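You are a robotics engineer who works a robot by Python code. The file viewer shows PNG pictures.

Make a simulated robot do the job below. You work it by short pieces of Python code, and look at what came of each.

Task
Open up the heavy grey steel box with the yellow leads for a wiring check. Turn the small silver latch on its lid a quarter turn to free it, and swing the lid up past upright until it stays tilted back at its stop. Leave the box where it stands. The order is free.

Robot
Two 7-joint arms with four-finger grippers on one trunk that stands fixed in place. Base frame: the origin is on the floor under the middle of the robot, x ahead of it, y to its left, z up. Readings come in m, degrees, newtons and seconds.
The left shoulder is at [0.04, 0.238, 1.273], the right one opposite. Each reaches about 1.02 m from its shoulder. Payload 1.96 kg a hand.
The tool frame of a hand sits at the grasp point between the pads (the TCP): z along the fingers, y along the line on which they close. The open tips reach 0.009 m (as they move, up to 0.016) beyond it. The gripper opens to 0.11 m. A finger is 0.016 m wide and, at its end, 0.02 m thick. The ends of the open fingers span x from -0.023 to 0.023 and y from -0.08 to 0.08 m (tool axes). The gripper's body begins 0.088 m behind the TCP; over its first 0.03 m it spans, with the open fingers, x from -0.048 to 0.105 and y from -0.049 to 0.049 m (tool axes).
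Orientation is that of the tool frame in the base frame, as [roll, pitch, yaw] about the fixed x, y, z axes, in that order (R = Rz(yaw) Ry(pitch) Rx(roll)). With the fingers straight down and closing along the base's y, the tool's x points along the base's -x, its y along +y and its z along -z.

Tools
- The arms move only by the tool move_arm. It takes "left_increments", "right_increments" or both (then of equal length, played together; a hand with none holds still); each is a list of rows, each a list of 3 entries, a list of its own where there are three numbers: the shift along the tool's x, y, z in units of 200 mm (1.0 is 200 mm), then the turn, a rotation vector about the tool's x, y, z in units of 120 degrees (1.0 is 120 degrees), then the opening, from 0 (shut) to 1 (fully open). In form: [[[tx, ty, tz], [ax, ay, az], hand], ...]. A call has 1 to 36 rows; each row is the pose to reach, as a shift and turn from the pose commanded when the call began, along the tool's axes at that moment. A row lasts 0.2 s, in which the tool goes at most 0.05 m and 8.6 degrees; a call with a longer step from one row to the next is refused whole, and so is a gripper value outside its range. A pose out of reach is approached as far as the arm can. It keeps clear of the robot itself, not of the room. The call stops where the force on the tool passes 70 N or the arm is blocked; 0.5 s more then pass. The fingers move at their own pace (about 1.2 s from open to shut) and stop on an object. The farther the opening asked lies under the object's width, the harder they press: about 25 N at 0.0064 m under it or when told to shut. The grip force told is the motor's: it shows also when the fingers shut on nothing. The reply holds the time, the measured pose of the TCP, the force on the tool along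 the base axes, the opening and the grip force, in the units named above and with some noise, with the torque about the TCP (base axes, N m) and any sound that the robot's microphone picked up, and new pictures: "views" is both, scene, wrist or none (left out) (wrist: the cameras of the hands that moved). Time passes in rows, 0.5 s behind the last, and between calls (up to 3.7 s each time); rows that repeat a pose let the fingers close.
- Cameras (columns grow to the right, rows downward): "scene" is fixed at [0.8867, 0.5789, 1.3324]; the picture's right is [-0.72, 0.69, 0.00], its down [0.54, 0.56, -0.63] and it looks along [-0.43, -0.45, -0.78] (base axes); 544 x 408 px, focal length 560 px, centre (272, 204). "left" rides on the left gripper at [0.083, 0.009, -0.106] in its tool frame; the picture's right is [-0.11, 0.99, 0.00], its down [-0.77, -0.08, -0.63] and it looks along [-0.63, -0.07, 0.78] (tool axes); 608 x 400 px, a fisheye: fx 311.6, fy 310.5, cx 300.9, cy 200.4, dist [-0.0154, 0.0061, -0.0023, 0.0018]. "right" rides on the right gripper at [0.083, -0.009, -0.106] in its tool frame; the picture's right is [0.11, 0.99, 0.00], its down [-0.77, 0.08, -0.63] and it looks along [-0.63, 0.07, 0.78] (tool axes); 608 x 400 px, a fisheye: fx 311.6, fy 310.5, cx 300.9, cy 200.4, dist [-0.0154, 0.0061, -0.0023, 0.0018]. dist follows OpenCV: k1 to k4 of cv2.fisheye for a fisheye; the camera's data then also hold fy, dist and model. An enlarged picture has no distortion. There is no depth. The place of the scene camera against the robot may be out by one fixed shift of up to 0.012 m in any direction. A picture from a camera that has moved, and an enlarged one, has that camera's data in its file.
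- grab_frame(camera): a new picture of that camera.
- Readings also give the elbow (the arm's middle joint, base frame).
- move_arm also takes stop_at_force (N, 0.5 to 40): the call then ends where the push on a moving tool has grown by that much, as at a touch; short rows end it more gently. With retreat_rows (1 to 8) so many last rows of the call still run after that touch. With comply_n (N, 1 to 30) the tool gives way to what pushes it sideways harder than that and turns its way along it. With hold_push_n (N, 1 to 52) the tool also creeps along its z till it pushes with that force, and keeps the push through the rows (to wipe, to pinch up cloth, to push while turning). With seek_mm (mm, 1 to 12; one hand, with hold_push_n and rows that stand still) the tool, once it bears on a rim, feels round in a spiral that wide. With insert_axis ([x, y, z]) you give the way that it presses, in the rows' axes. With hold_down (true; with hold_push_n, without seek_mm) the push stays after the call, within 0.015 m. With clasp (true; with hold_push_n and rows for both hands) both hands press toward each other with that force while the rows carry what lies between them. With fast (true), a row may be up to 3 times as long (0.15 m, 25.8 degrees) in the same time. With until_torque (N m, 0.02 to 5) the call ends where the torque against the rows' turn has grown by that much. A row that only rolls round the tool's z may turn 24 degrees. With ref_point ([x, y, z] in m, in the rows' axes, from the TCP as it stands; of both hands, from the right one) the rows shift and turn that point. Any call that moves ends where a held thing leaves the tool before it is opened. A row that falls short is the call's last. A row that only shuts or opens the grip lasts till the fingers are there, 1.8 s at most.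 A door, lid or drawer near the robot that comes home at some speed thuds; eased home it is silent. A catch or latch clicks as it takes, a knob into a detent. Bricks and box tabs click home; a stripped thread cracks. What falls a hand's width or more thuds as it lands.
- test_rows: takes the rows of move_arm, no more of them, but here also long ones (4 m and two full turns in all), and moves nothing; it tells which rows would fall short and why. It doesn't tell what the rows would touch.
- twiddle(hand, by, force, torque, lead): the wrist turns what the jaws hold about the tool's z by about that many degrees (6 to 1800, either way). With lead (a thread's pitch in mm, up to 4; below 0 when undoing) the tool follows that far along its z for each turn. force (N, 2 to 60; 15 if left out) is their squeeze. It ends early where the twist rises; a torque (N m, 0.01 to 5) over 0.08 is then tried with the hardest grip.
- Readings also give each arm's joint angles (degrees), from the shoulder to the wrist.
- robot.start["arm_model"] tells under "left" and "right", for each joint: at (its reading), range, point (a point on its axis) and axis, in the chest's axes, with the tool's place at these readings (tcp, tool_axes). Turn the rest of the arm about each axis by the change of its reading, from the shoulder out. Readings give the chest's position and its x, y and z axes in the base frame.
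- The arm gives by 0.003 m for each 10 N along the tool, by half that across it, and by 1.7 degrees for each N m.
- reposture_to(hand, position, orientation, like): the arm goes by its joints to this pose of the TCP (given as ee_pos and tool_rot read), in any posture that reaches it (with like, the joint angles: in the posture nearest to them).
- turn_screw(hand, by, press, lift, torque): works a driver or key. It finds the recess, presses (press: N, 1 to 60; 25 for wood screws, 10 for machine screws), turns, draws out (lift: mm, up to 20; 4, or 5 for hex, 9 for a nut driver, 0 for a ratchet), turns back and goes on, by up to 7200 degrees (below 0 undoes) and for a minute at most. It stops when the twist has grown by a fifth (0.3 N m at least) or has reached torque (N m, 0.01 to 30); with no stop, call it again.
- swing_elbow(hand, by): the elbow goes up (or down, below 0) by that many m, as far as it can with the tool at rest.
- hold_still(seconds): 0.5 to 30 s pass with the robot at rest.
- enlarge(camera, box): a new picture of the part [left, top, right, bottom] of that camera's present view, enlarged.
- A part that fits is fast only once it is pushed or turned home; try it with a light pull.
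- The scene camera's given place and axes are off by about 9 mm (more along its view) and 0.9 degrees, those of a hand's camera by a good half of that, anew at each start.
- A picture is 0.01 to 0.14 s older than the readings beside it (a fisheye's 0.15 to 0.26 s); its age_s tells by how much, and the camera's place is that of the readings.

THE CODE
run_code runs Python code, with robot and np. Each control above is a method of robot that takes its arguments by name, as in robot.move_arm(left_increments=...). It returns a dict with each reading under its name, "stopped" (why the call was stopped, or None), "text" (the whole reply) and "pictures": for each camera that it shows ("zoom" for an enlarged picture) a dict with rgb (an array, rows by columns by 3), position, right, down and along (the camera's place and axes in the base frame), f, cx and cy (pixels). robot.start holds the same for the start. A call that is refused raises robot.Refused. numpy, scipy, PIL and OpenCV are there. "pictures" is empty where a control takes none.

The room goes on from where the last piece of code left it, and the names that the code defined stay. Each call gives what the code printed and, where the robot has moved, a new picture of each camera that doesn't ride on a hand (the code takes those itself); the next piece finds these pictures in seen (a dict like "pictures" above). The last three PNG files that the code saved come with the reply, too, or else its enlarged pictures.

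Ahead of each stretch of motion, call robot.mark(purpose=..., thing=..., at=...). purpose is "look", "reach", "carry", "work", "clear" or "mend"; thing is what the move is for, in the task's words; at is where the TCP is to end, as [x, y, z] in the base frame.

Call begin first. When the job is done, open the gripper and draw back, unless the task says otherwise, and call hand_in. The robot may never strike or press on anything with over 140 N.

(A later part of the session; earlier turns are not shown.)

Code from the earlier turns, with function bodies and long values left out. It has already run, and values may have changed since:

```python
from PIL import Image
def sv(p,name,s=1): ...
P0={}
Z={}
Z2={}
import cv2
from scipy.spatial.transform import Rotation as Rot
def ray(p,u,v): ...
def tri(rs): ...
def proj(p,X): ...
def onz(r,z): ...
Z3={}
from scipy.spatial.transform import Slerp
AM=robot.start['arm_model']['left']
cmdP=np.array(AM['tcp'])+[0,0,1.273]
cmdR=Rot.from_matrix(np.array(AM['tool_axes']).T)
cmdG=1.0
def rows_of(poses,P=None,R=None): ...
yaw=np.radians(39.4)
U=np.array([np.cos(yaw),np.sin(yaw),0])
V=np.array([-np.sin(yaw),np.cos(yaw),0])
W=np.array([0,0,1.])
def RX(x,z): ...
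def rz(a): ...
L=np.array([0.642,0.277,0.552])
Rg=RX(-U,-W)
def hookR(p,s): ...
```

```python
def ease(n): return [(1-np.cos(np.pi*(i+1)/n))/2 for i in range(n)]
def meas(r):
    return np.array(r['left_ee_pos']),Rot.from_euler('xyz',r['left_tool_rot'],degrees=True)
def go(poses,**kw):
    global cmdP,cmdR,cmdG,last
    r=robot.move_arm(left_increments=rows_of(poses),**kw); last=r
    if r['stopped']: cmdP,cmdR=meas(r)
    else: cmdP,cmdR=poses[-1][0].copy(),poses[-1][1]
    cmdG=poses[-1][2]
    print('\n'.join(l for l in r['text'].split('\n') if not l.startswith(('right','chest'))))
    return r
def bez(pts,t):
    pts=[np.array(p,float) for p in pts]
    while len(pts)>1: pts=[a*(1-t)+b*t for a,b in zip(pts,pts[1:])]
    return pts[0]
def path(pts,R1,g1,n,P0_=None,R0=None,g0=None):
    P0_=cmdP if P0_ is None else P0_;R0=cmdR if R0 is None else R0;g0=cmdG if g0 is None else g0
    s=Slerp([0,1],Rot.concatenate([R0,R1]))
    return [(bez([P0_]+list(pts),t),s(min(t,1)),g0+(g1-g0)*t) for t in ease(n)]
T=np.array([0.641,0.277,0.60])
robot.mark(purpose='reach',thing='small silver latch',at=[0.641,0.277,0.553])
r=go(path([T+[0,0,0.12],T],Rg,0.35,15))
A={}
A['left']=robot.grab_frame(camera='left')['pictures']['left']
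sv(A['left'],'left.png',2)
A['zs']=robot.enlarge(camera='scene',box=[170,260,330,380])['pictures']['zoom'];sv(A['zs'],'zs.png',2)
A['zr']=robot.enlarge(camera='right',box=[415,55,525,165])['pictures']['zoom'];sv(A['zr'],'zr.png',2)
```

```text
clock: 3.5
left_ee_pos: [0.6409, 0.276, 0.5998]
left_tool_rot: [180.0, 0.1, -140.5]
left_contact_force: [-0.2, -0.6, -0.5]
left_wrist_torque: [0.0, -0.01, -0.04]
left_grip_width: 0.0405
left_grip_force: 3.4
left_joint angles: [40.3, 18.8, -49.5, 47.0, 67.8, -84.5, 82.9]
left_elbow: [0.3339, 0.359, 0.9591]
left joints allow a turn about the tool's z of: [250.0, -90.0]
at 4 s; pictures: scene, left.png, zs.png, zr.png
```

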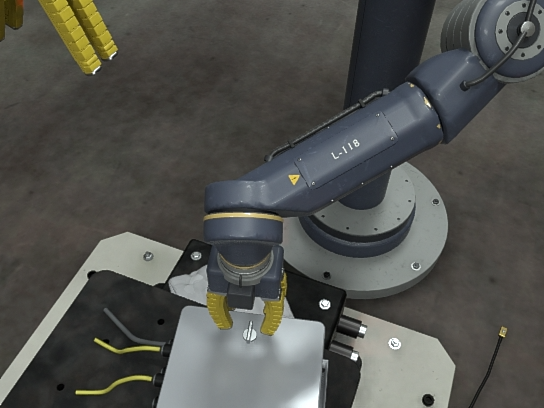

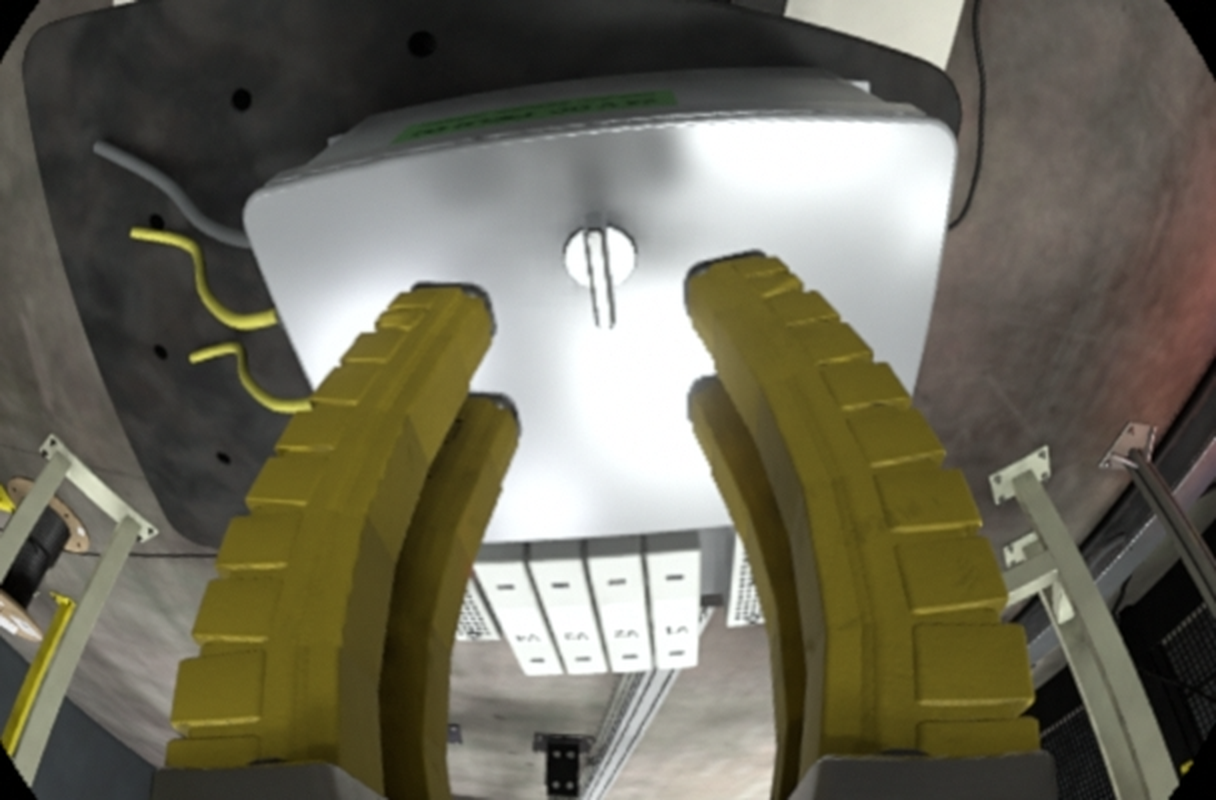

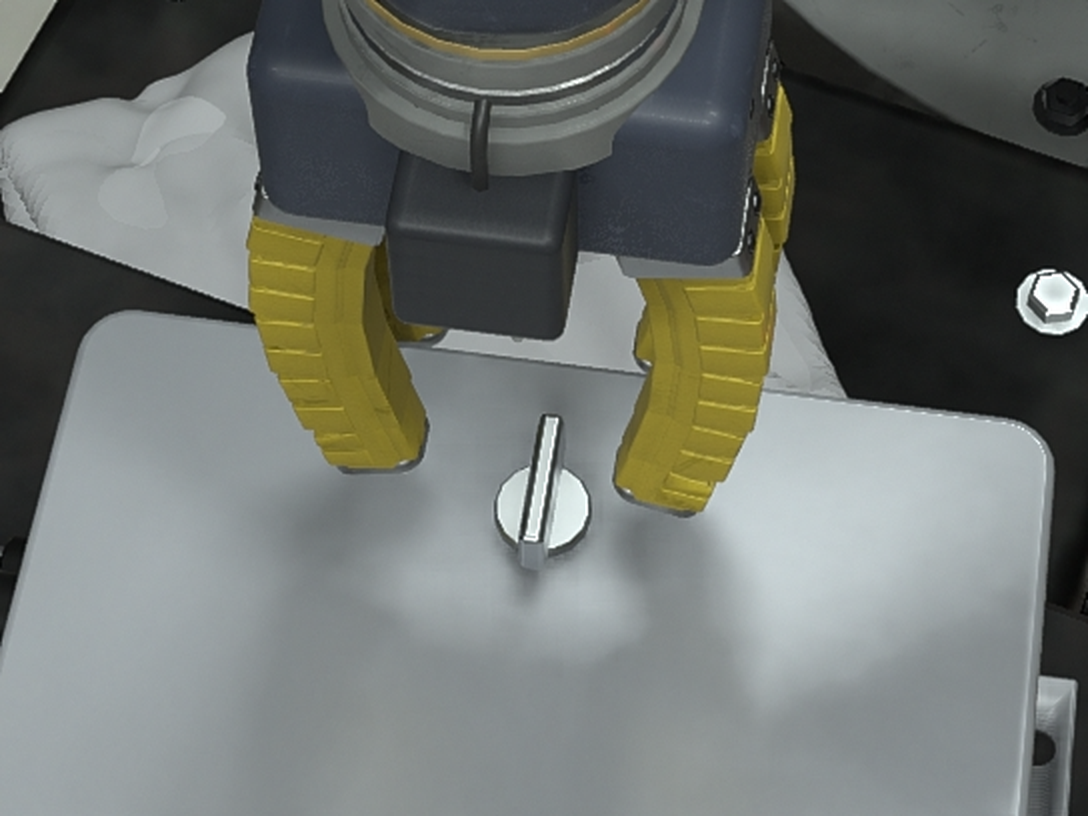

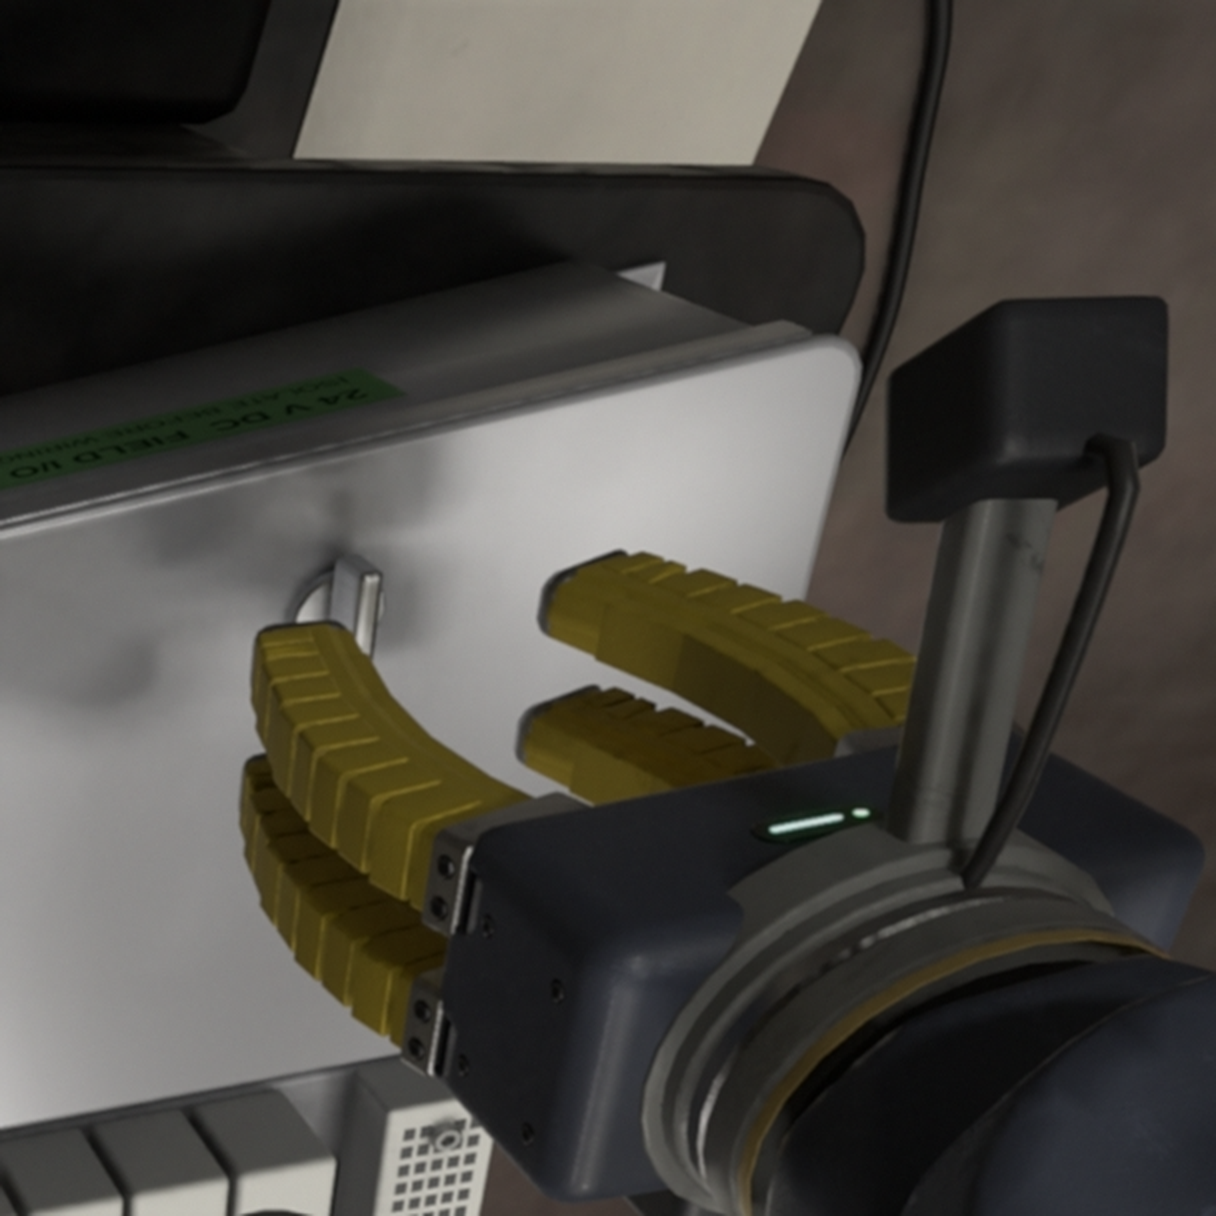

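```python
A['zl']=robot.enlarge(camera='left',box=[200,70,400,230])['pictures']['zoom'];sv(A['zl'],'zl.png',2)
A['zl2']=robot.enlarge(camera='left',box=[30,5,230,205])['pictures']['zoom'];sv(A['zl2'],'zl2.png',2)
A['zl3']=robot.enlarge(camera='left',box=[390,15,490,115])['pictures']['zoom'];sv(A['zl3'],'zl3.png',2)
print(A['left']['position'],A['left']['along'])
```

```text
[0.5704 0.2298 0.704 ] [ 0.5257  0.3494 -0.7756]
at 4 s; pictures: zl.png, zl2.png, zl3.png
```

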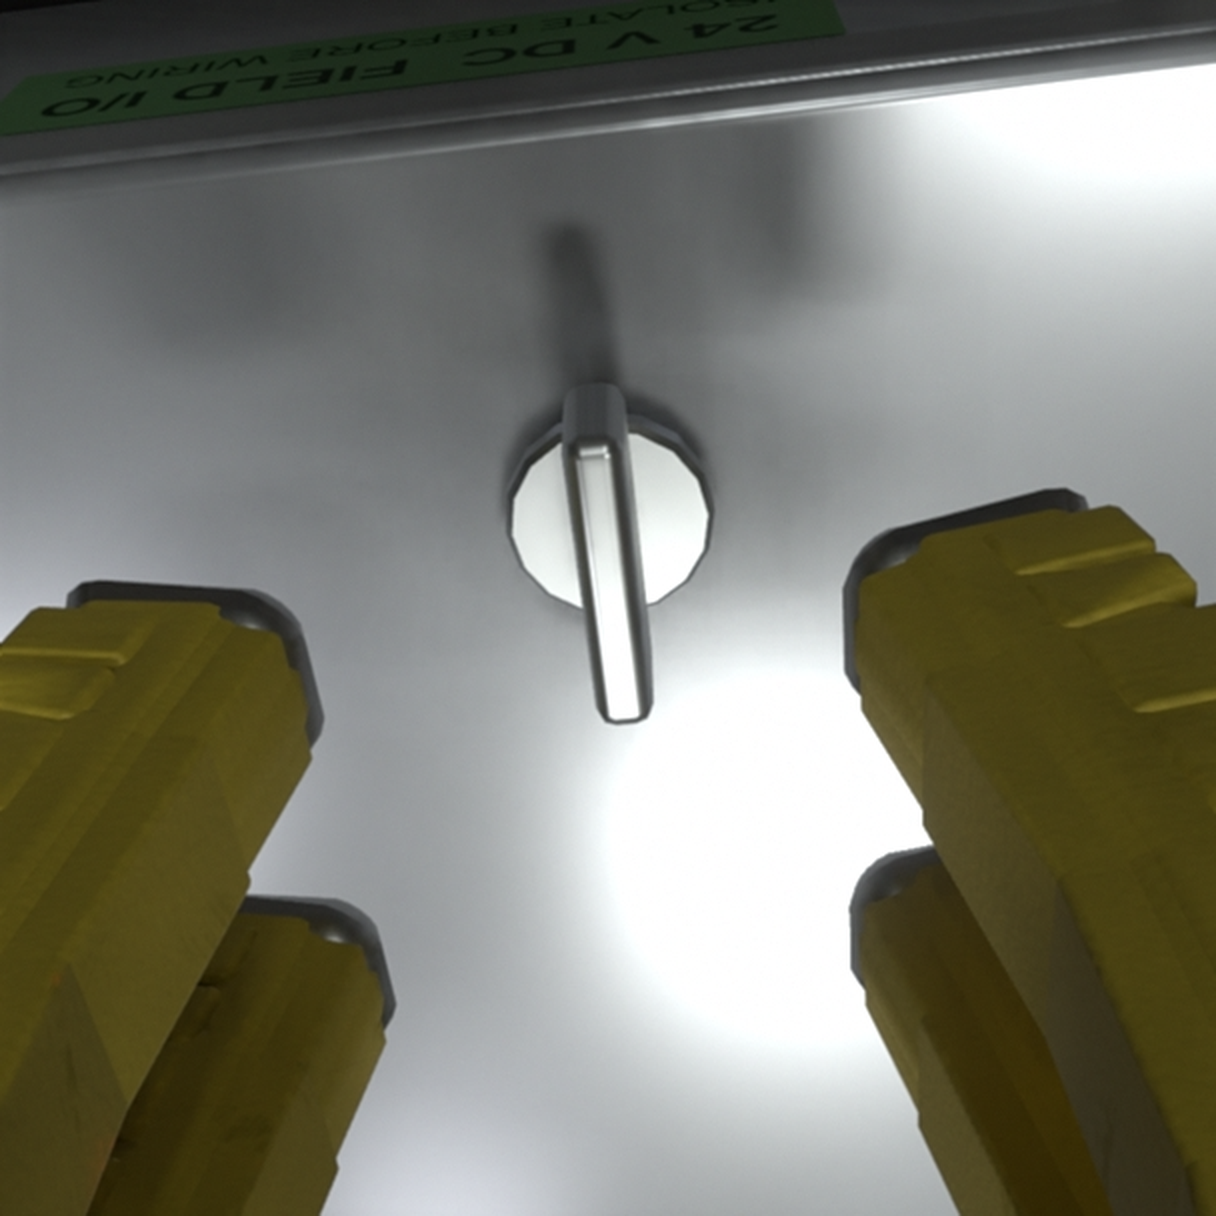

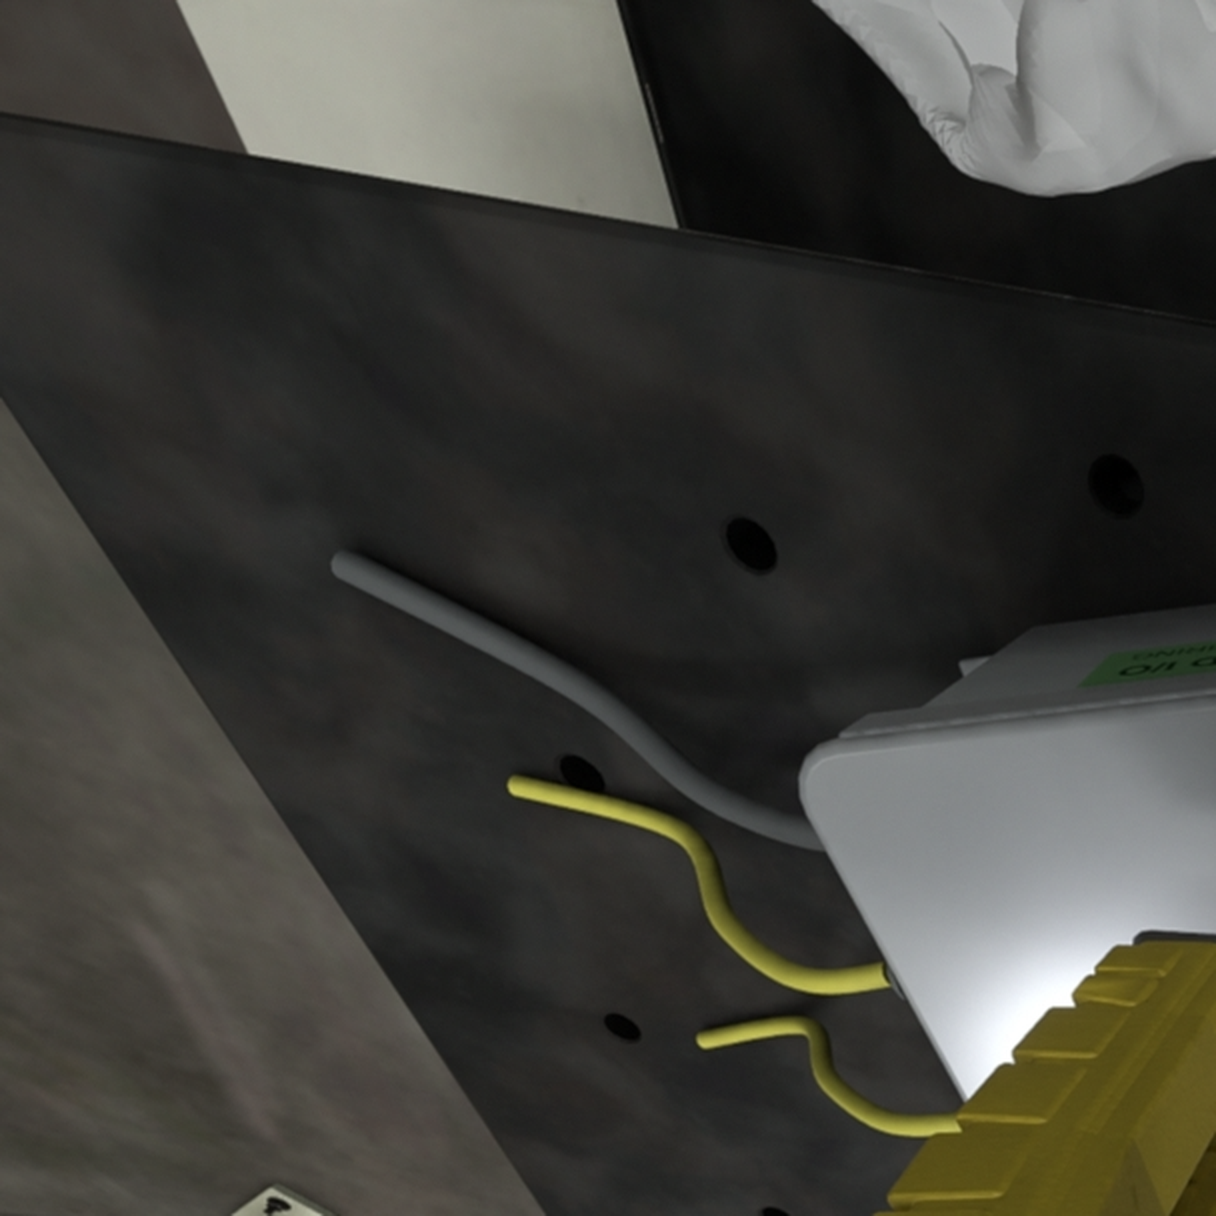

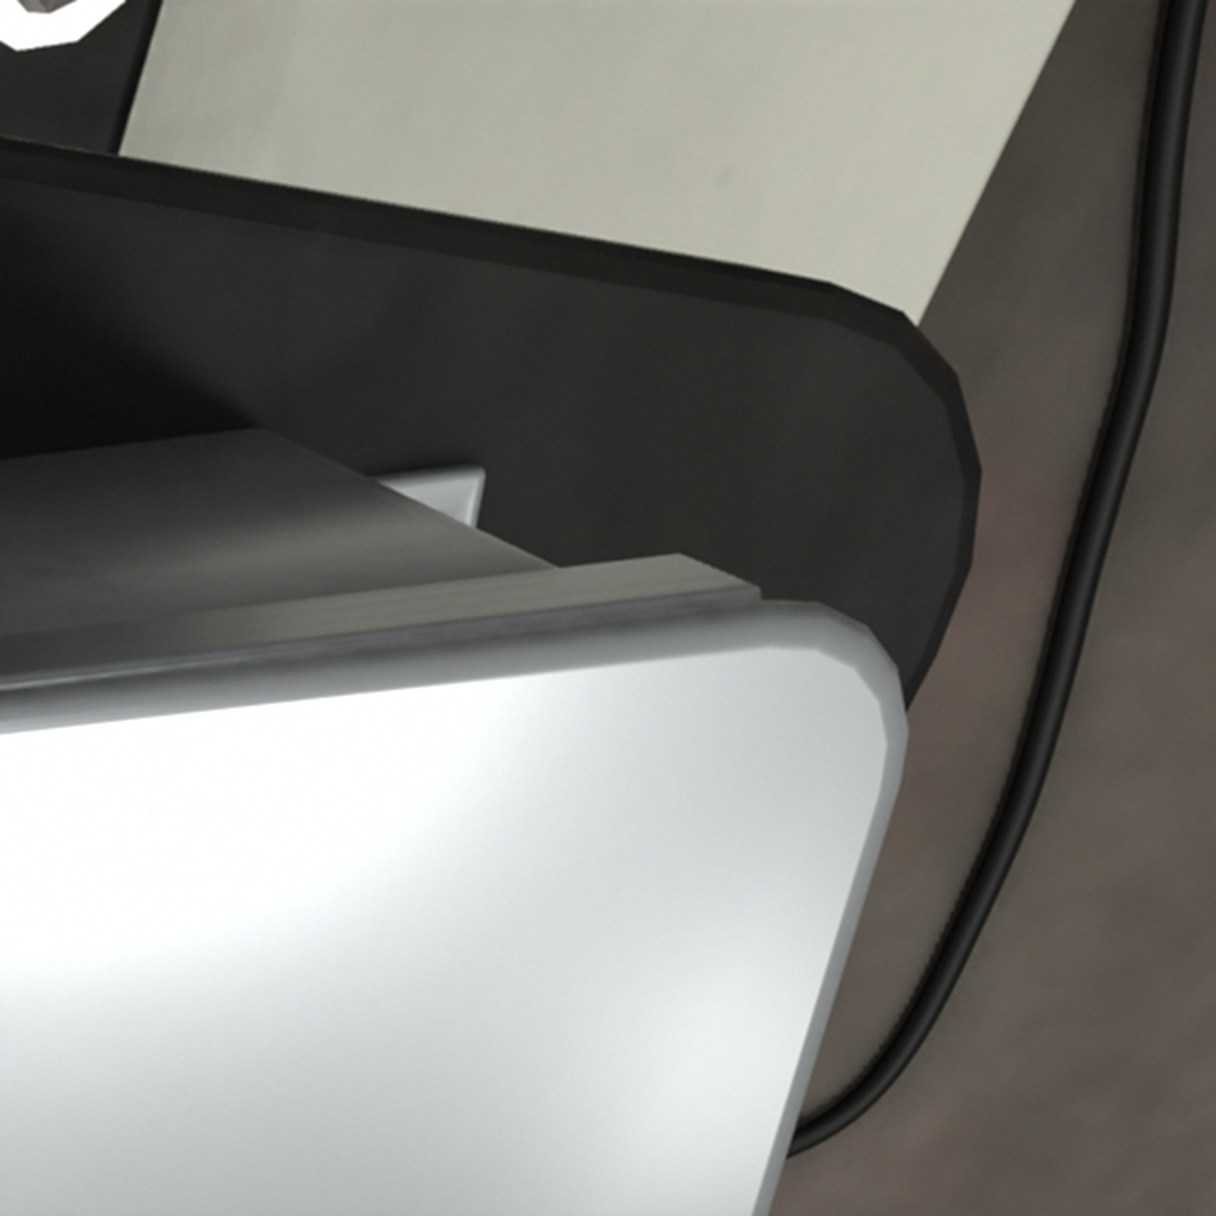

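```python
from scipy.optimize import least_squares
def h(p,u,v): return (p,(u-0.5)/2,(v-0.5)/2)
OBS={
'wn':[('s',(Z2['scene'],281,134)),('l',(Z2['left'],264,271)),('r',(Z2['right'],309,269)),('l',h(A['zl'],594,452))],
'wf':[('s',(Z2['scene'],258,279)),('l',(Z2['left'],367,397)),('r',(Z2['right'],295,393)),('l',h(A['zl'],624,718))],
'disc':[('s',(Z2['scene'],270,242)),('l',h(A['zl'],610,520))],
'hA':[('s',(Z['scene'],51,195)),('l',(Z['left'],162,299)),('r',(Z['right'],3,226)),('l',h(A['zl2'],750,545))],
'hB':[('l',(Z['left'],237,249)),('r',h(Z3['a'],611,96)),('l',h(A['zl2'],1116,486))],
'grey':[('s',(P0['scene'],105.5,309.5)),('l',(Z['left'],78,340)),('r',(P0['right'],298,71)),('l',h(A['zl2'],342,565))],
'yel':[('s',(P0['scene'],95.5,340)),('l',(Z['left'],133,387)),('r',(P0['right'],304.5,95)),('l',h(A['zl2'],516,786))],
'yel2':[('s',(P0['scene'],77,392)),('l',(Z['left'],207,456)),('r',(P0['right'],314,133.5)),('l',h(A['zl2'],704,1040))],
'fl':[('l',h(Z3['b'],940,302)),('r',h(A['zr'],665,263)),('l',h(A['zl3'],485,468)),('s',h(A['zs'],1076,680))],
'skL':[('l',h(Z3['b'],433,494)),('r',h(A['zr'],783,320)),('l',h(A['zl3'],680,554))],
'skR':[('r',h(Z3['a'],584,590)),('l',h(A['zl2'],868,716))],
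'skLt':[('r',h(A['zr'],810,332)),('l',h(A['zl3'],759,588))],
'skRt':[('r',h(Z3['a'],607,620)),('l',h(A['zl2'],840,733))],
'lab':[('r',h(Z3['a'],815,503)),('l',h(A['zl2'],1079,686))],
'lab2':[('r',(Z2['right'],347,87)),('l',h(A['zl'],846,34))],
}
# finger marks: (kind, x index, y sign)
FO=[('step',1,-1,'l',h(A['zl'],248,878)),('step',1,1,'l',h(A['zl'],923,824)),('step',3,-1,'l',h(A['zl'],337,1165)),('step',3,1,'l',h(A['zl'],918,1122)),
('end',1,-1,'l',h(A['zl'],311,757)),('end',1,1,'l',h(A['zl'],862,708)),('end',3,-1,'l',h(A['zl'],385,1040)),('end',3,1,'l',h(A['zl'],868,1003)),
('step',0,1,'l',h(A['zl'],928,672)),('step',2,1,'l',h(A['zl'],922,1015)),
('step',0,1,'r',h(A['zr'],607,603)),('step',1,1,'r',h(A['zr'],596,660)),('step',2,1,'r',h(A['zr'],580,737)),('step',3,1,'r',h(A['zr'],571,790)),
('end',1,1,'r',h(A['zr'],548,635)),('end',3,1,'r',h(A['zr'],524,765))]
PA,RA=meas(last)
def corr(p,c):
    B=np.array([p['right'],p['down'],p['along']]).T
    B2=B@Rot.from_rotvec(c[3:]).as_matrix()
    q=dict(p);q['position']=p['position']+B@c[:3];q['right'],q['down'],q['along']=B2.T
    return q
names=list(OBS)
x0=np.concatenate([np.zeros(18),[0.024,0.0,0.02,0.011,0.007]]+[tri([ray(*o) for _,o in OBS[n]])[0] for n in names])
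def angres(c,o,X):
    oo,d=ray(corr(o[0],c),o[1],o[2]);e=X-oo;return np.cross(d,e/np.linalg.norm(e))
def res(x):
    C={'s':x[:6],'l':x[6:12],'r':x[12:18]};out=[]
    for k,(a,b) in {'s':(.008,.009),'l':(.003,.0055),'r':(.003,.0055)}.items(): out+=[C[k][:3]/a,C[k][3:]/b]
    ys,zs,ye,ze,hw=x[18:23]
    xs=[.015+hw,.015-hw,-.015+hw,-.015-hw]
    for kind,i,s,c,o in FO:
        X=PA+RA.apply([xs[i],s*(ys if kind=='step' else ye),zs if kind=='step' else ze])
        out.append(angres(C[c],o,X)/(0.003 if c=='l' else 0.0015))
    for i,n in enumerate(names):
        for c,o in OBS[n]: out.append(angres(C[c],o,x[23+3*i:26+3*i])/0.0018)
    return np.concatenate(out)
S=least_squares(res,x0,x_scale=0.003);x=S.x
cov=np.linalg.inv(S.jac.T@S.jac);sd=np.sqrt(np.diag(cov))
CC={'s':x[:6],'l':x[6:12],'r':x[12:18]}
print(S.cost,CC,x[18:23],sd[18:23])
PT={n:x[23+3*i:26+3*i] for i,n in enumerate(names)}
for i,n in enumerate(names): print(n,PT[n],sd[23+3*i:26+3*i])
d=PT['wf']-PT['wn'];print('wing',(PT['wf']+PT['wn'])/2,np.degrees(np.arctan2(d[1],d[0])),np.linalg.norm(d))
d=PT['skL']-PT['skR'];print('skirt',np.degrees(np.arctan2(d[1],d[0]))-90,np.linalg.norm(d))
```

```text
11.360829499359726 {'s': array([-0.0014, -0.0012,  0.0103,  0.0057,  0.0028, -0.0124]), 'l': array([ 0.0006,  0.0026,  0.0016, -0.012 ,  0.0011, -0.0039]), 'r': array([ 0.0002, -0.0022, -0.0026,  0.0008,  0.0003, -0.0024])} [ 0.0237 -0.0103  0.0212  0.0045  0.006 ] [0.0003 0.0026 0.0003 0.0027 0.0002]
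wn [0.6298 0.268  0.5555] [0.0007 0.0006 0.0029]
wf [0.6524 0.2866 0.5557] [0.0008 0.0006 0.0029]
disc [0.641  0.2772 0.5406] [0.001  0.0008 0.0034]
hA [0.7042 0.1085 0.4248] [0.0012 0.0011 0.0039]
hB [0.6401 0.1821 0.4237] [0.0009 0.0008 0.004 ]
grey [0.7627 0.0271 0.4331] [0.0015 0.0015 0.0039]
yel [0.8061 0.0636 0.4301] [0.0017 0.0013 0.0039]
yel2 [0.8764 0.1226 0.4303] [0.0021 0.0011 0.0039]
fl [0.5384 0.3576 0.4248] [0.0009 0.0011 0.0032]
skL [0.5461 0.3296 0.5215] [0.0007 0.0009 0.0028]
skR [0.6758 0.1748 0.5232] [0.001  0.0007 0.0033]
skLt [0.546  0.3299 0.5321] [0.0016 0.0057 0.0102]
skRt [0.6757 0.1746 0.5334] [0.001  0.0007 0.0032]
lab [0.6591 0.202  0.4992] [0.001  0.0006 0.0036]
lab2 [0.5958 0.2779 0.4999] [0.0007 0.0011 0.0047]
wing [0.6411 0.2773 0.5556] 39.4118639763589 0.029205490006167692
skirt 39.94360089663931 0.20197508985785606
at 4 s; pictures: none, as the robot has not moved
```

```python
def projN(p,X):
    d=X-p['position'];c=np.stack([d@p['right'],d@p['down'],d@p['along']],-1)
    xy=c[...,:2]/c[...,2:]
    if p.get('model')=='fisheye':
        K=np.array([[p['f'],0,p['cx']],[0,p['fy'],p['cy']],[0,0,1]])
        return cv2.fisheye.distortPoints(xy.reshape(1,-1,2),K,np.array(p['dist'])).reshape(xy.shape)
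    return xy*p['f']+[p['cx'],p['cy']]
def fingerplane(p,P,R,xp=0.022,s=7000):
    ys=np.arange(-0.085,0.085,1/s);zs=np.arange(-0.08,0.03,1/s)
    Y,Zz=np.meshgrid(ys,zs);X=np.stack([np.full_like(Y,xp),Y,Zz],-1)
    uv=projN(corr(p,CC['l']),P+X@R.as_matrix().T).astype(np.float32)
    im=cv2.remap(p['rgb'],uv[...,0],uv[...,1],cv2.INTER_CUBIC)
    im=(255*(im/255.)**0.7).astype(np.uint8)
    for y in range(-80,81,10):
        u=int((y/1000+0.085)*s);cv2.line(im,(u,0),(u,im.shape[0]),(255,0,0) if y==0 else (0,160,255),1);cv2.putText(im,str(y),(u+2,12),0,0.4,(255,0,0))
    for z in range(-70,30,10):
        v=int((z/1000+0.08)*s);cv2.line(im,(0,v),(im.shape[1],v),(255,0,0) if z==0 else (0,160,255),1);cv2.putText(im,str(z),(2,v-2),0,0.4,(255,0,0))
    return im
Ps,Rs=meas(robot.start)
Image.fromarray(fingerplane(P0['left'],Ps,Rs)).save('f0.png')
Image.fromarray(fingerplane(A['left'],PA,RA)).save('f1.png')
```

```text
at 4 s; pictures: f0.png, f1.png
```

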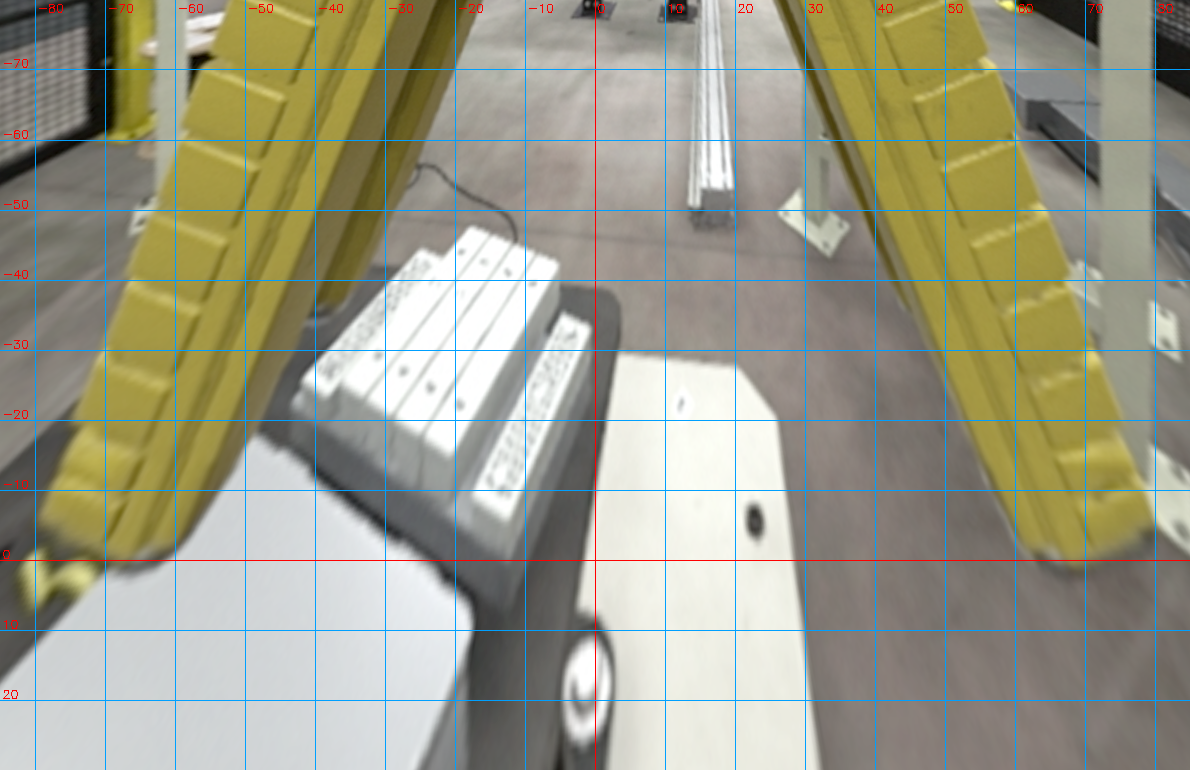

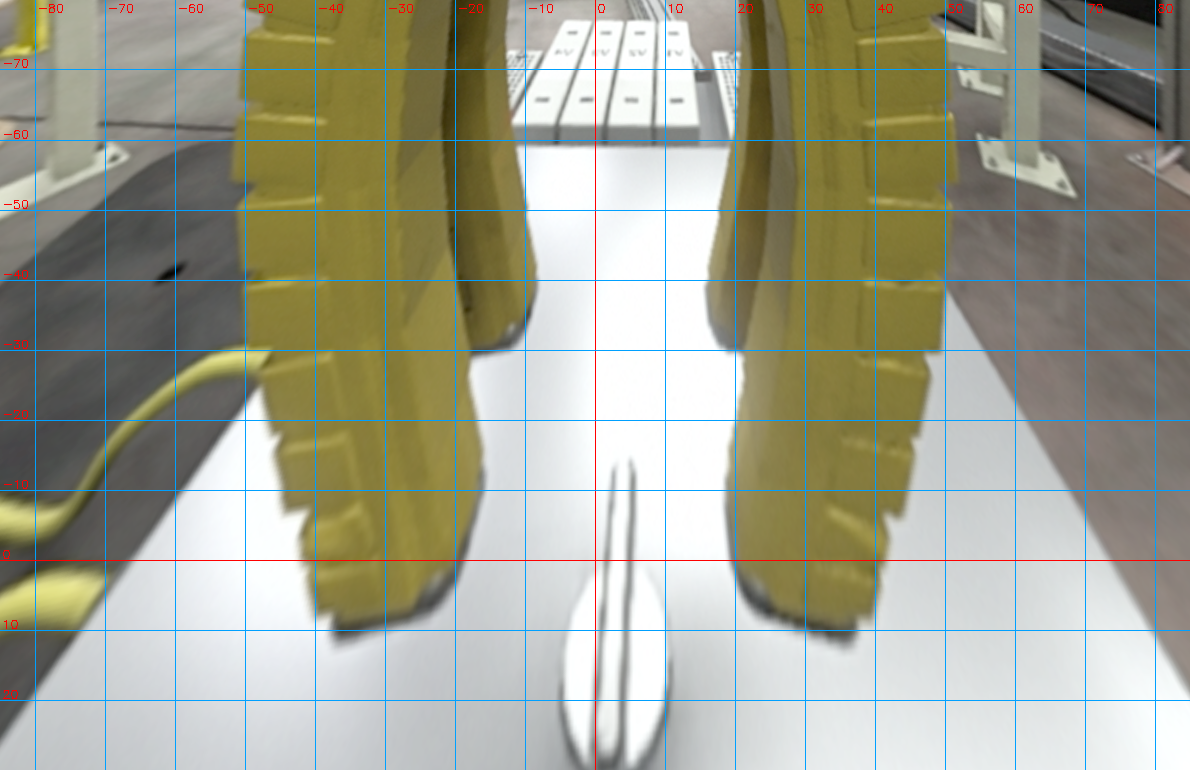

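```python
G=np.array([0.6412,0.2776,0.552])
r=go(path([G],Rg,0.22,6),stop_at_force=5)
def look(bl=[200,130,400,300],bs=[170,270,330,390],br=[415,55,525,165]):
    global B
    B={}
    B['zl']=robot.enlarge(camera='left',box=bl)['pictures']['zoom'];sv(B['zl'],'zl.png',2)
    B['zs']=robot.enlarge(camera='scene',box=bs)['pictures']['zoom'];sv(B['zs'],'zs.png',2)
    B['zr']=robot.enlarge(camera='right',box=br)['pictures']['zoom'];sv(B['zr'],'zr.png',2)
look()
```

```text
clock: 6.0
left_ee_pos: [0.6411, 0.2789, 0.5506]
left_tool_rot: [180.0, -0.2, -140.4]
left_contact_force: [-0.6, -0.2, -0.5]
left_wrist_torque: [0.0, -0.01, 0.01]
left_grip_width: 0.0259
left_grip_force: 4.0
left_joint angles: [43.0, 12.1, -49.4, 27.2, 65.0, -71.8, 69.5]
left_elbow: [0.3548, 0.3054, 0.9664]
left joints allow a turn about the tool's z of: [240.0, -100.0]
at 6 s; pictures: scene, zl.png, zs.png, zr.png
```

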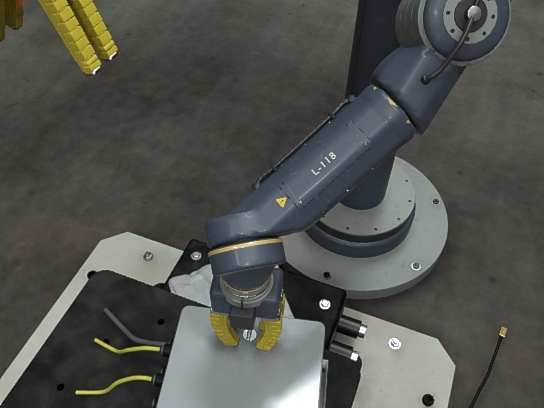

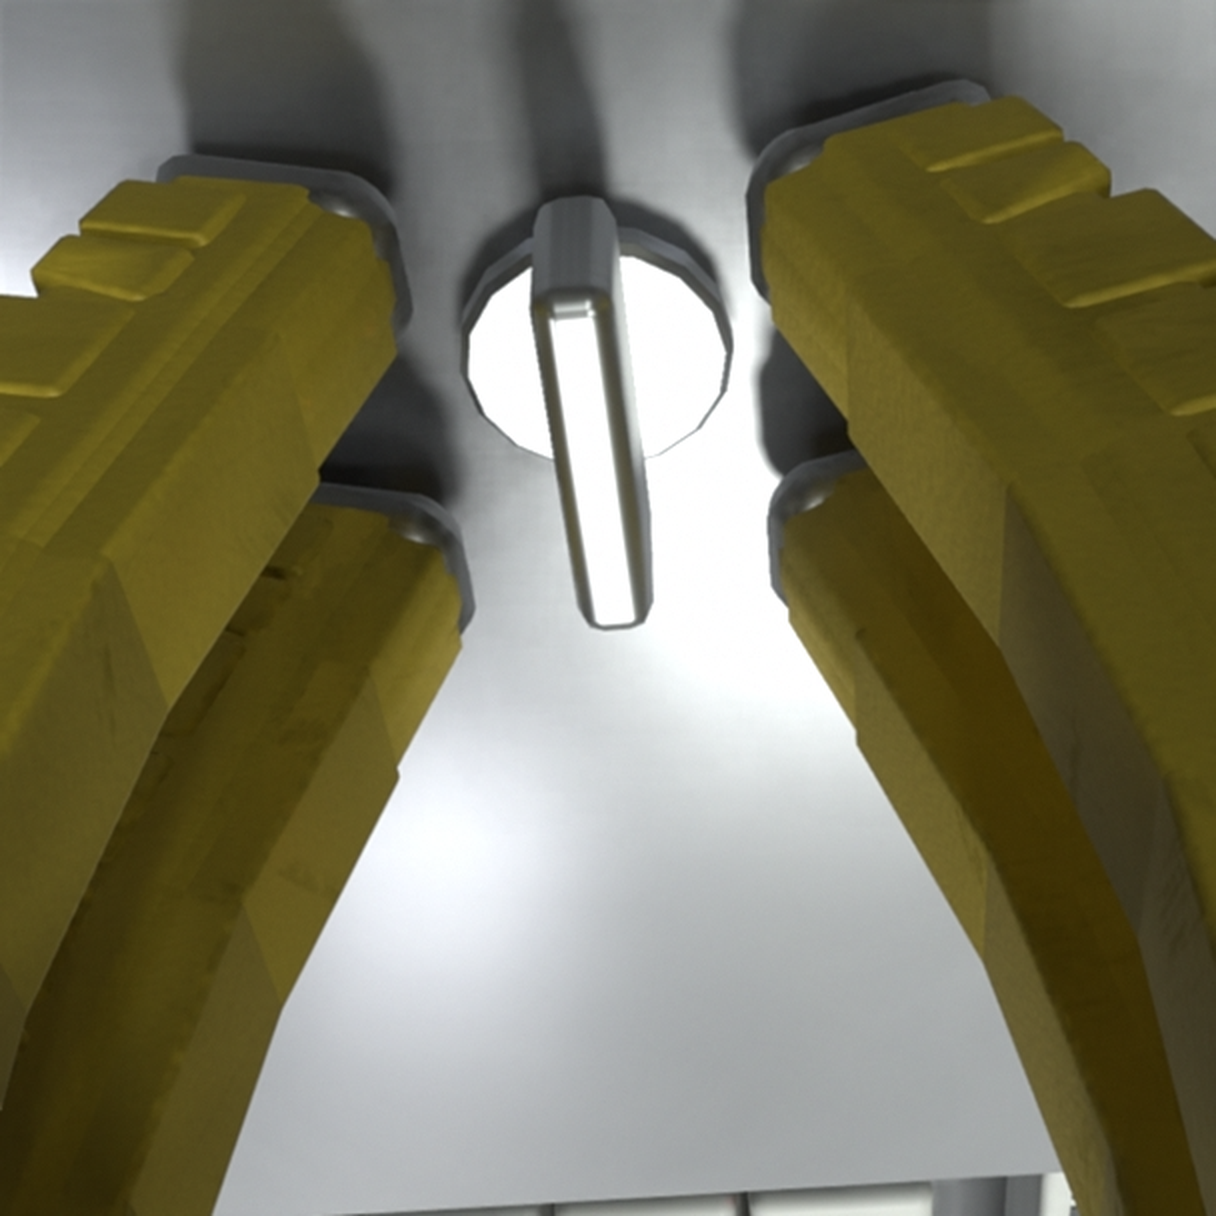

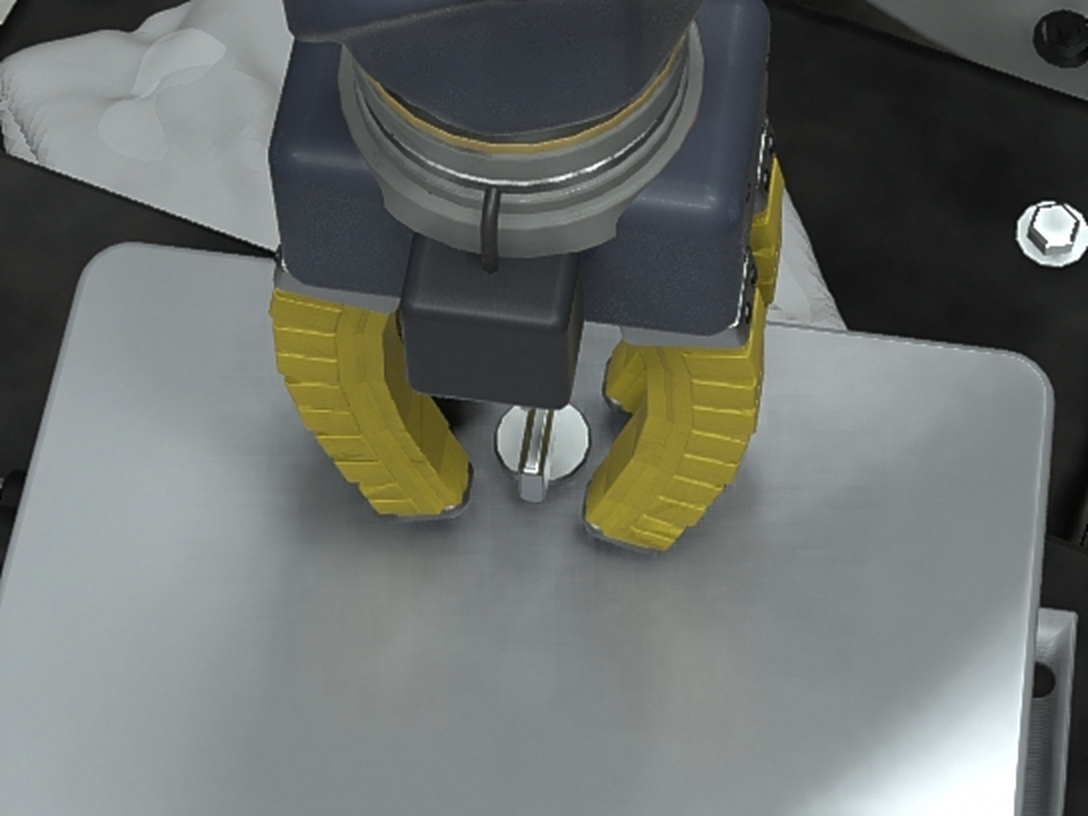

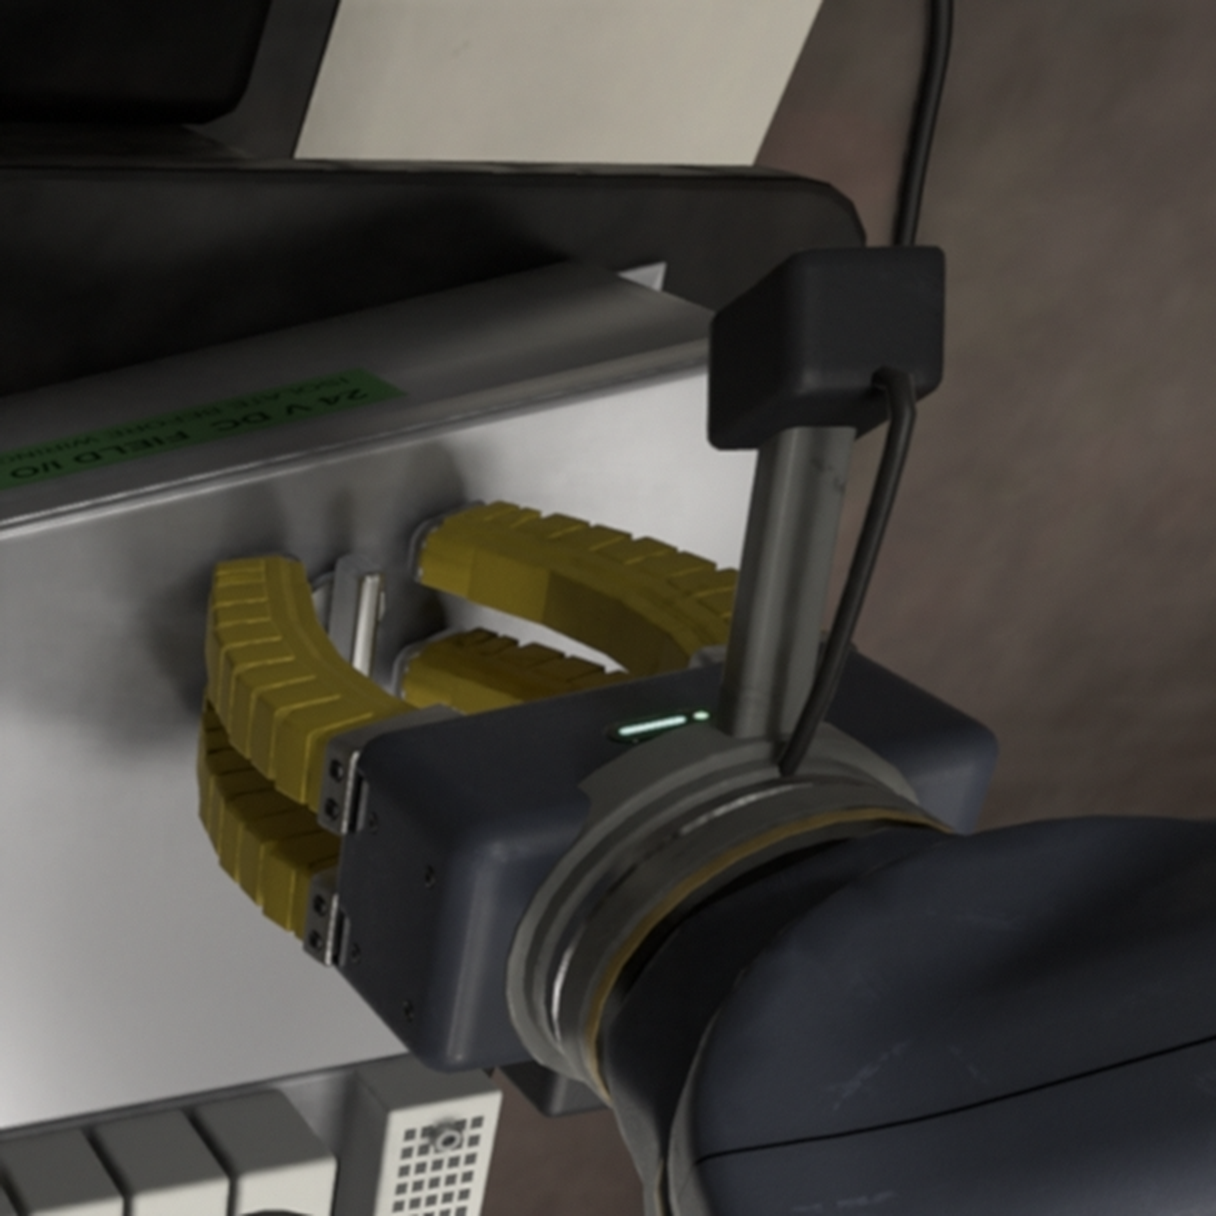

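```python
B1=B;PB1,RB1=meas(last)
r=go([(G,Rg,0.0)])
robot.mark(purpose='work',thing='small silver latch',at=G.tolist())
r=go([(G,rz(-a)*Rg,0.0) for a in (2,5,9,13,17,21)],until_torque=0.35)
print(r['stopped'])
look()
```

```text
clock: 7.0
left_ee_pos: [0.6415, 0.2783, 0.5517]
left_tool_rot: [180.0, -0.2, -140.4]
left_contact_force: [-2.4, 0.6, 0.4]
left_mean force: [-0.53, 0.08, 0.44]
left_wrist_torque: [0.02, 0.04, 0.05]
left_grip_width: 0.0048
left_grip_force: 24.3
left_joint angles: [42.9, 12.1, -49.4, 27.4, 65.0, -72.0, 69.7]
left_elbow: [0.3536, 0.3058, 0.9688]
left joints allow a turn about the tool's z of: [240.0, -100.0]
clock: 7.9
left_ee_pos: [0.6415, 0.2781, 0.5531]
left_tool_rot: [179.9, -0.1, -141.2]
left_contact_force: [0.3, 1.0, 1.2]
left_wrist_torque: [0.03, 0.03, 0.09]
left_grip_width: 0.0052
left_grip_force: 23.8
left_joint angles: [42.8, 12.3, -49.2, 27.8, 64.7, -72.3, 69.2]
left_elbow: [0.357, 0.3085, 0.9691]
left joints allow a turn about the tool's z of: [240.0, -100.0]
stopped in row 3 (left hand): the torque grew by the amount asked; the commanded pose is now the measured one
stopped in row 3 (left hand): the torque grew by the amount asked; the commanded pose is now the measured one
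at 8 s; pictures: scene, zl.png, zs.png, zr.png
```

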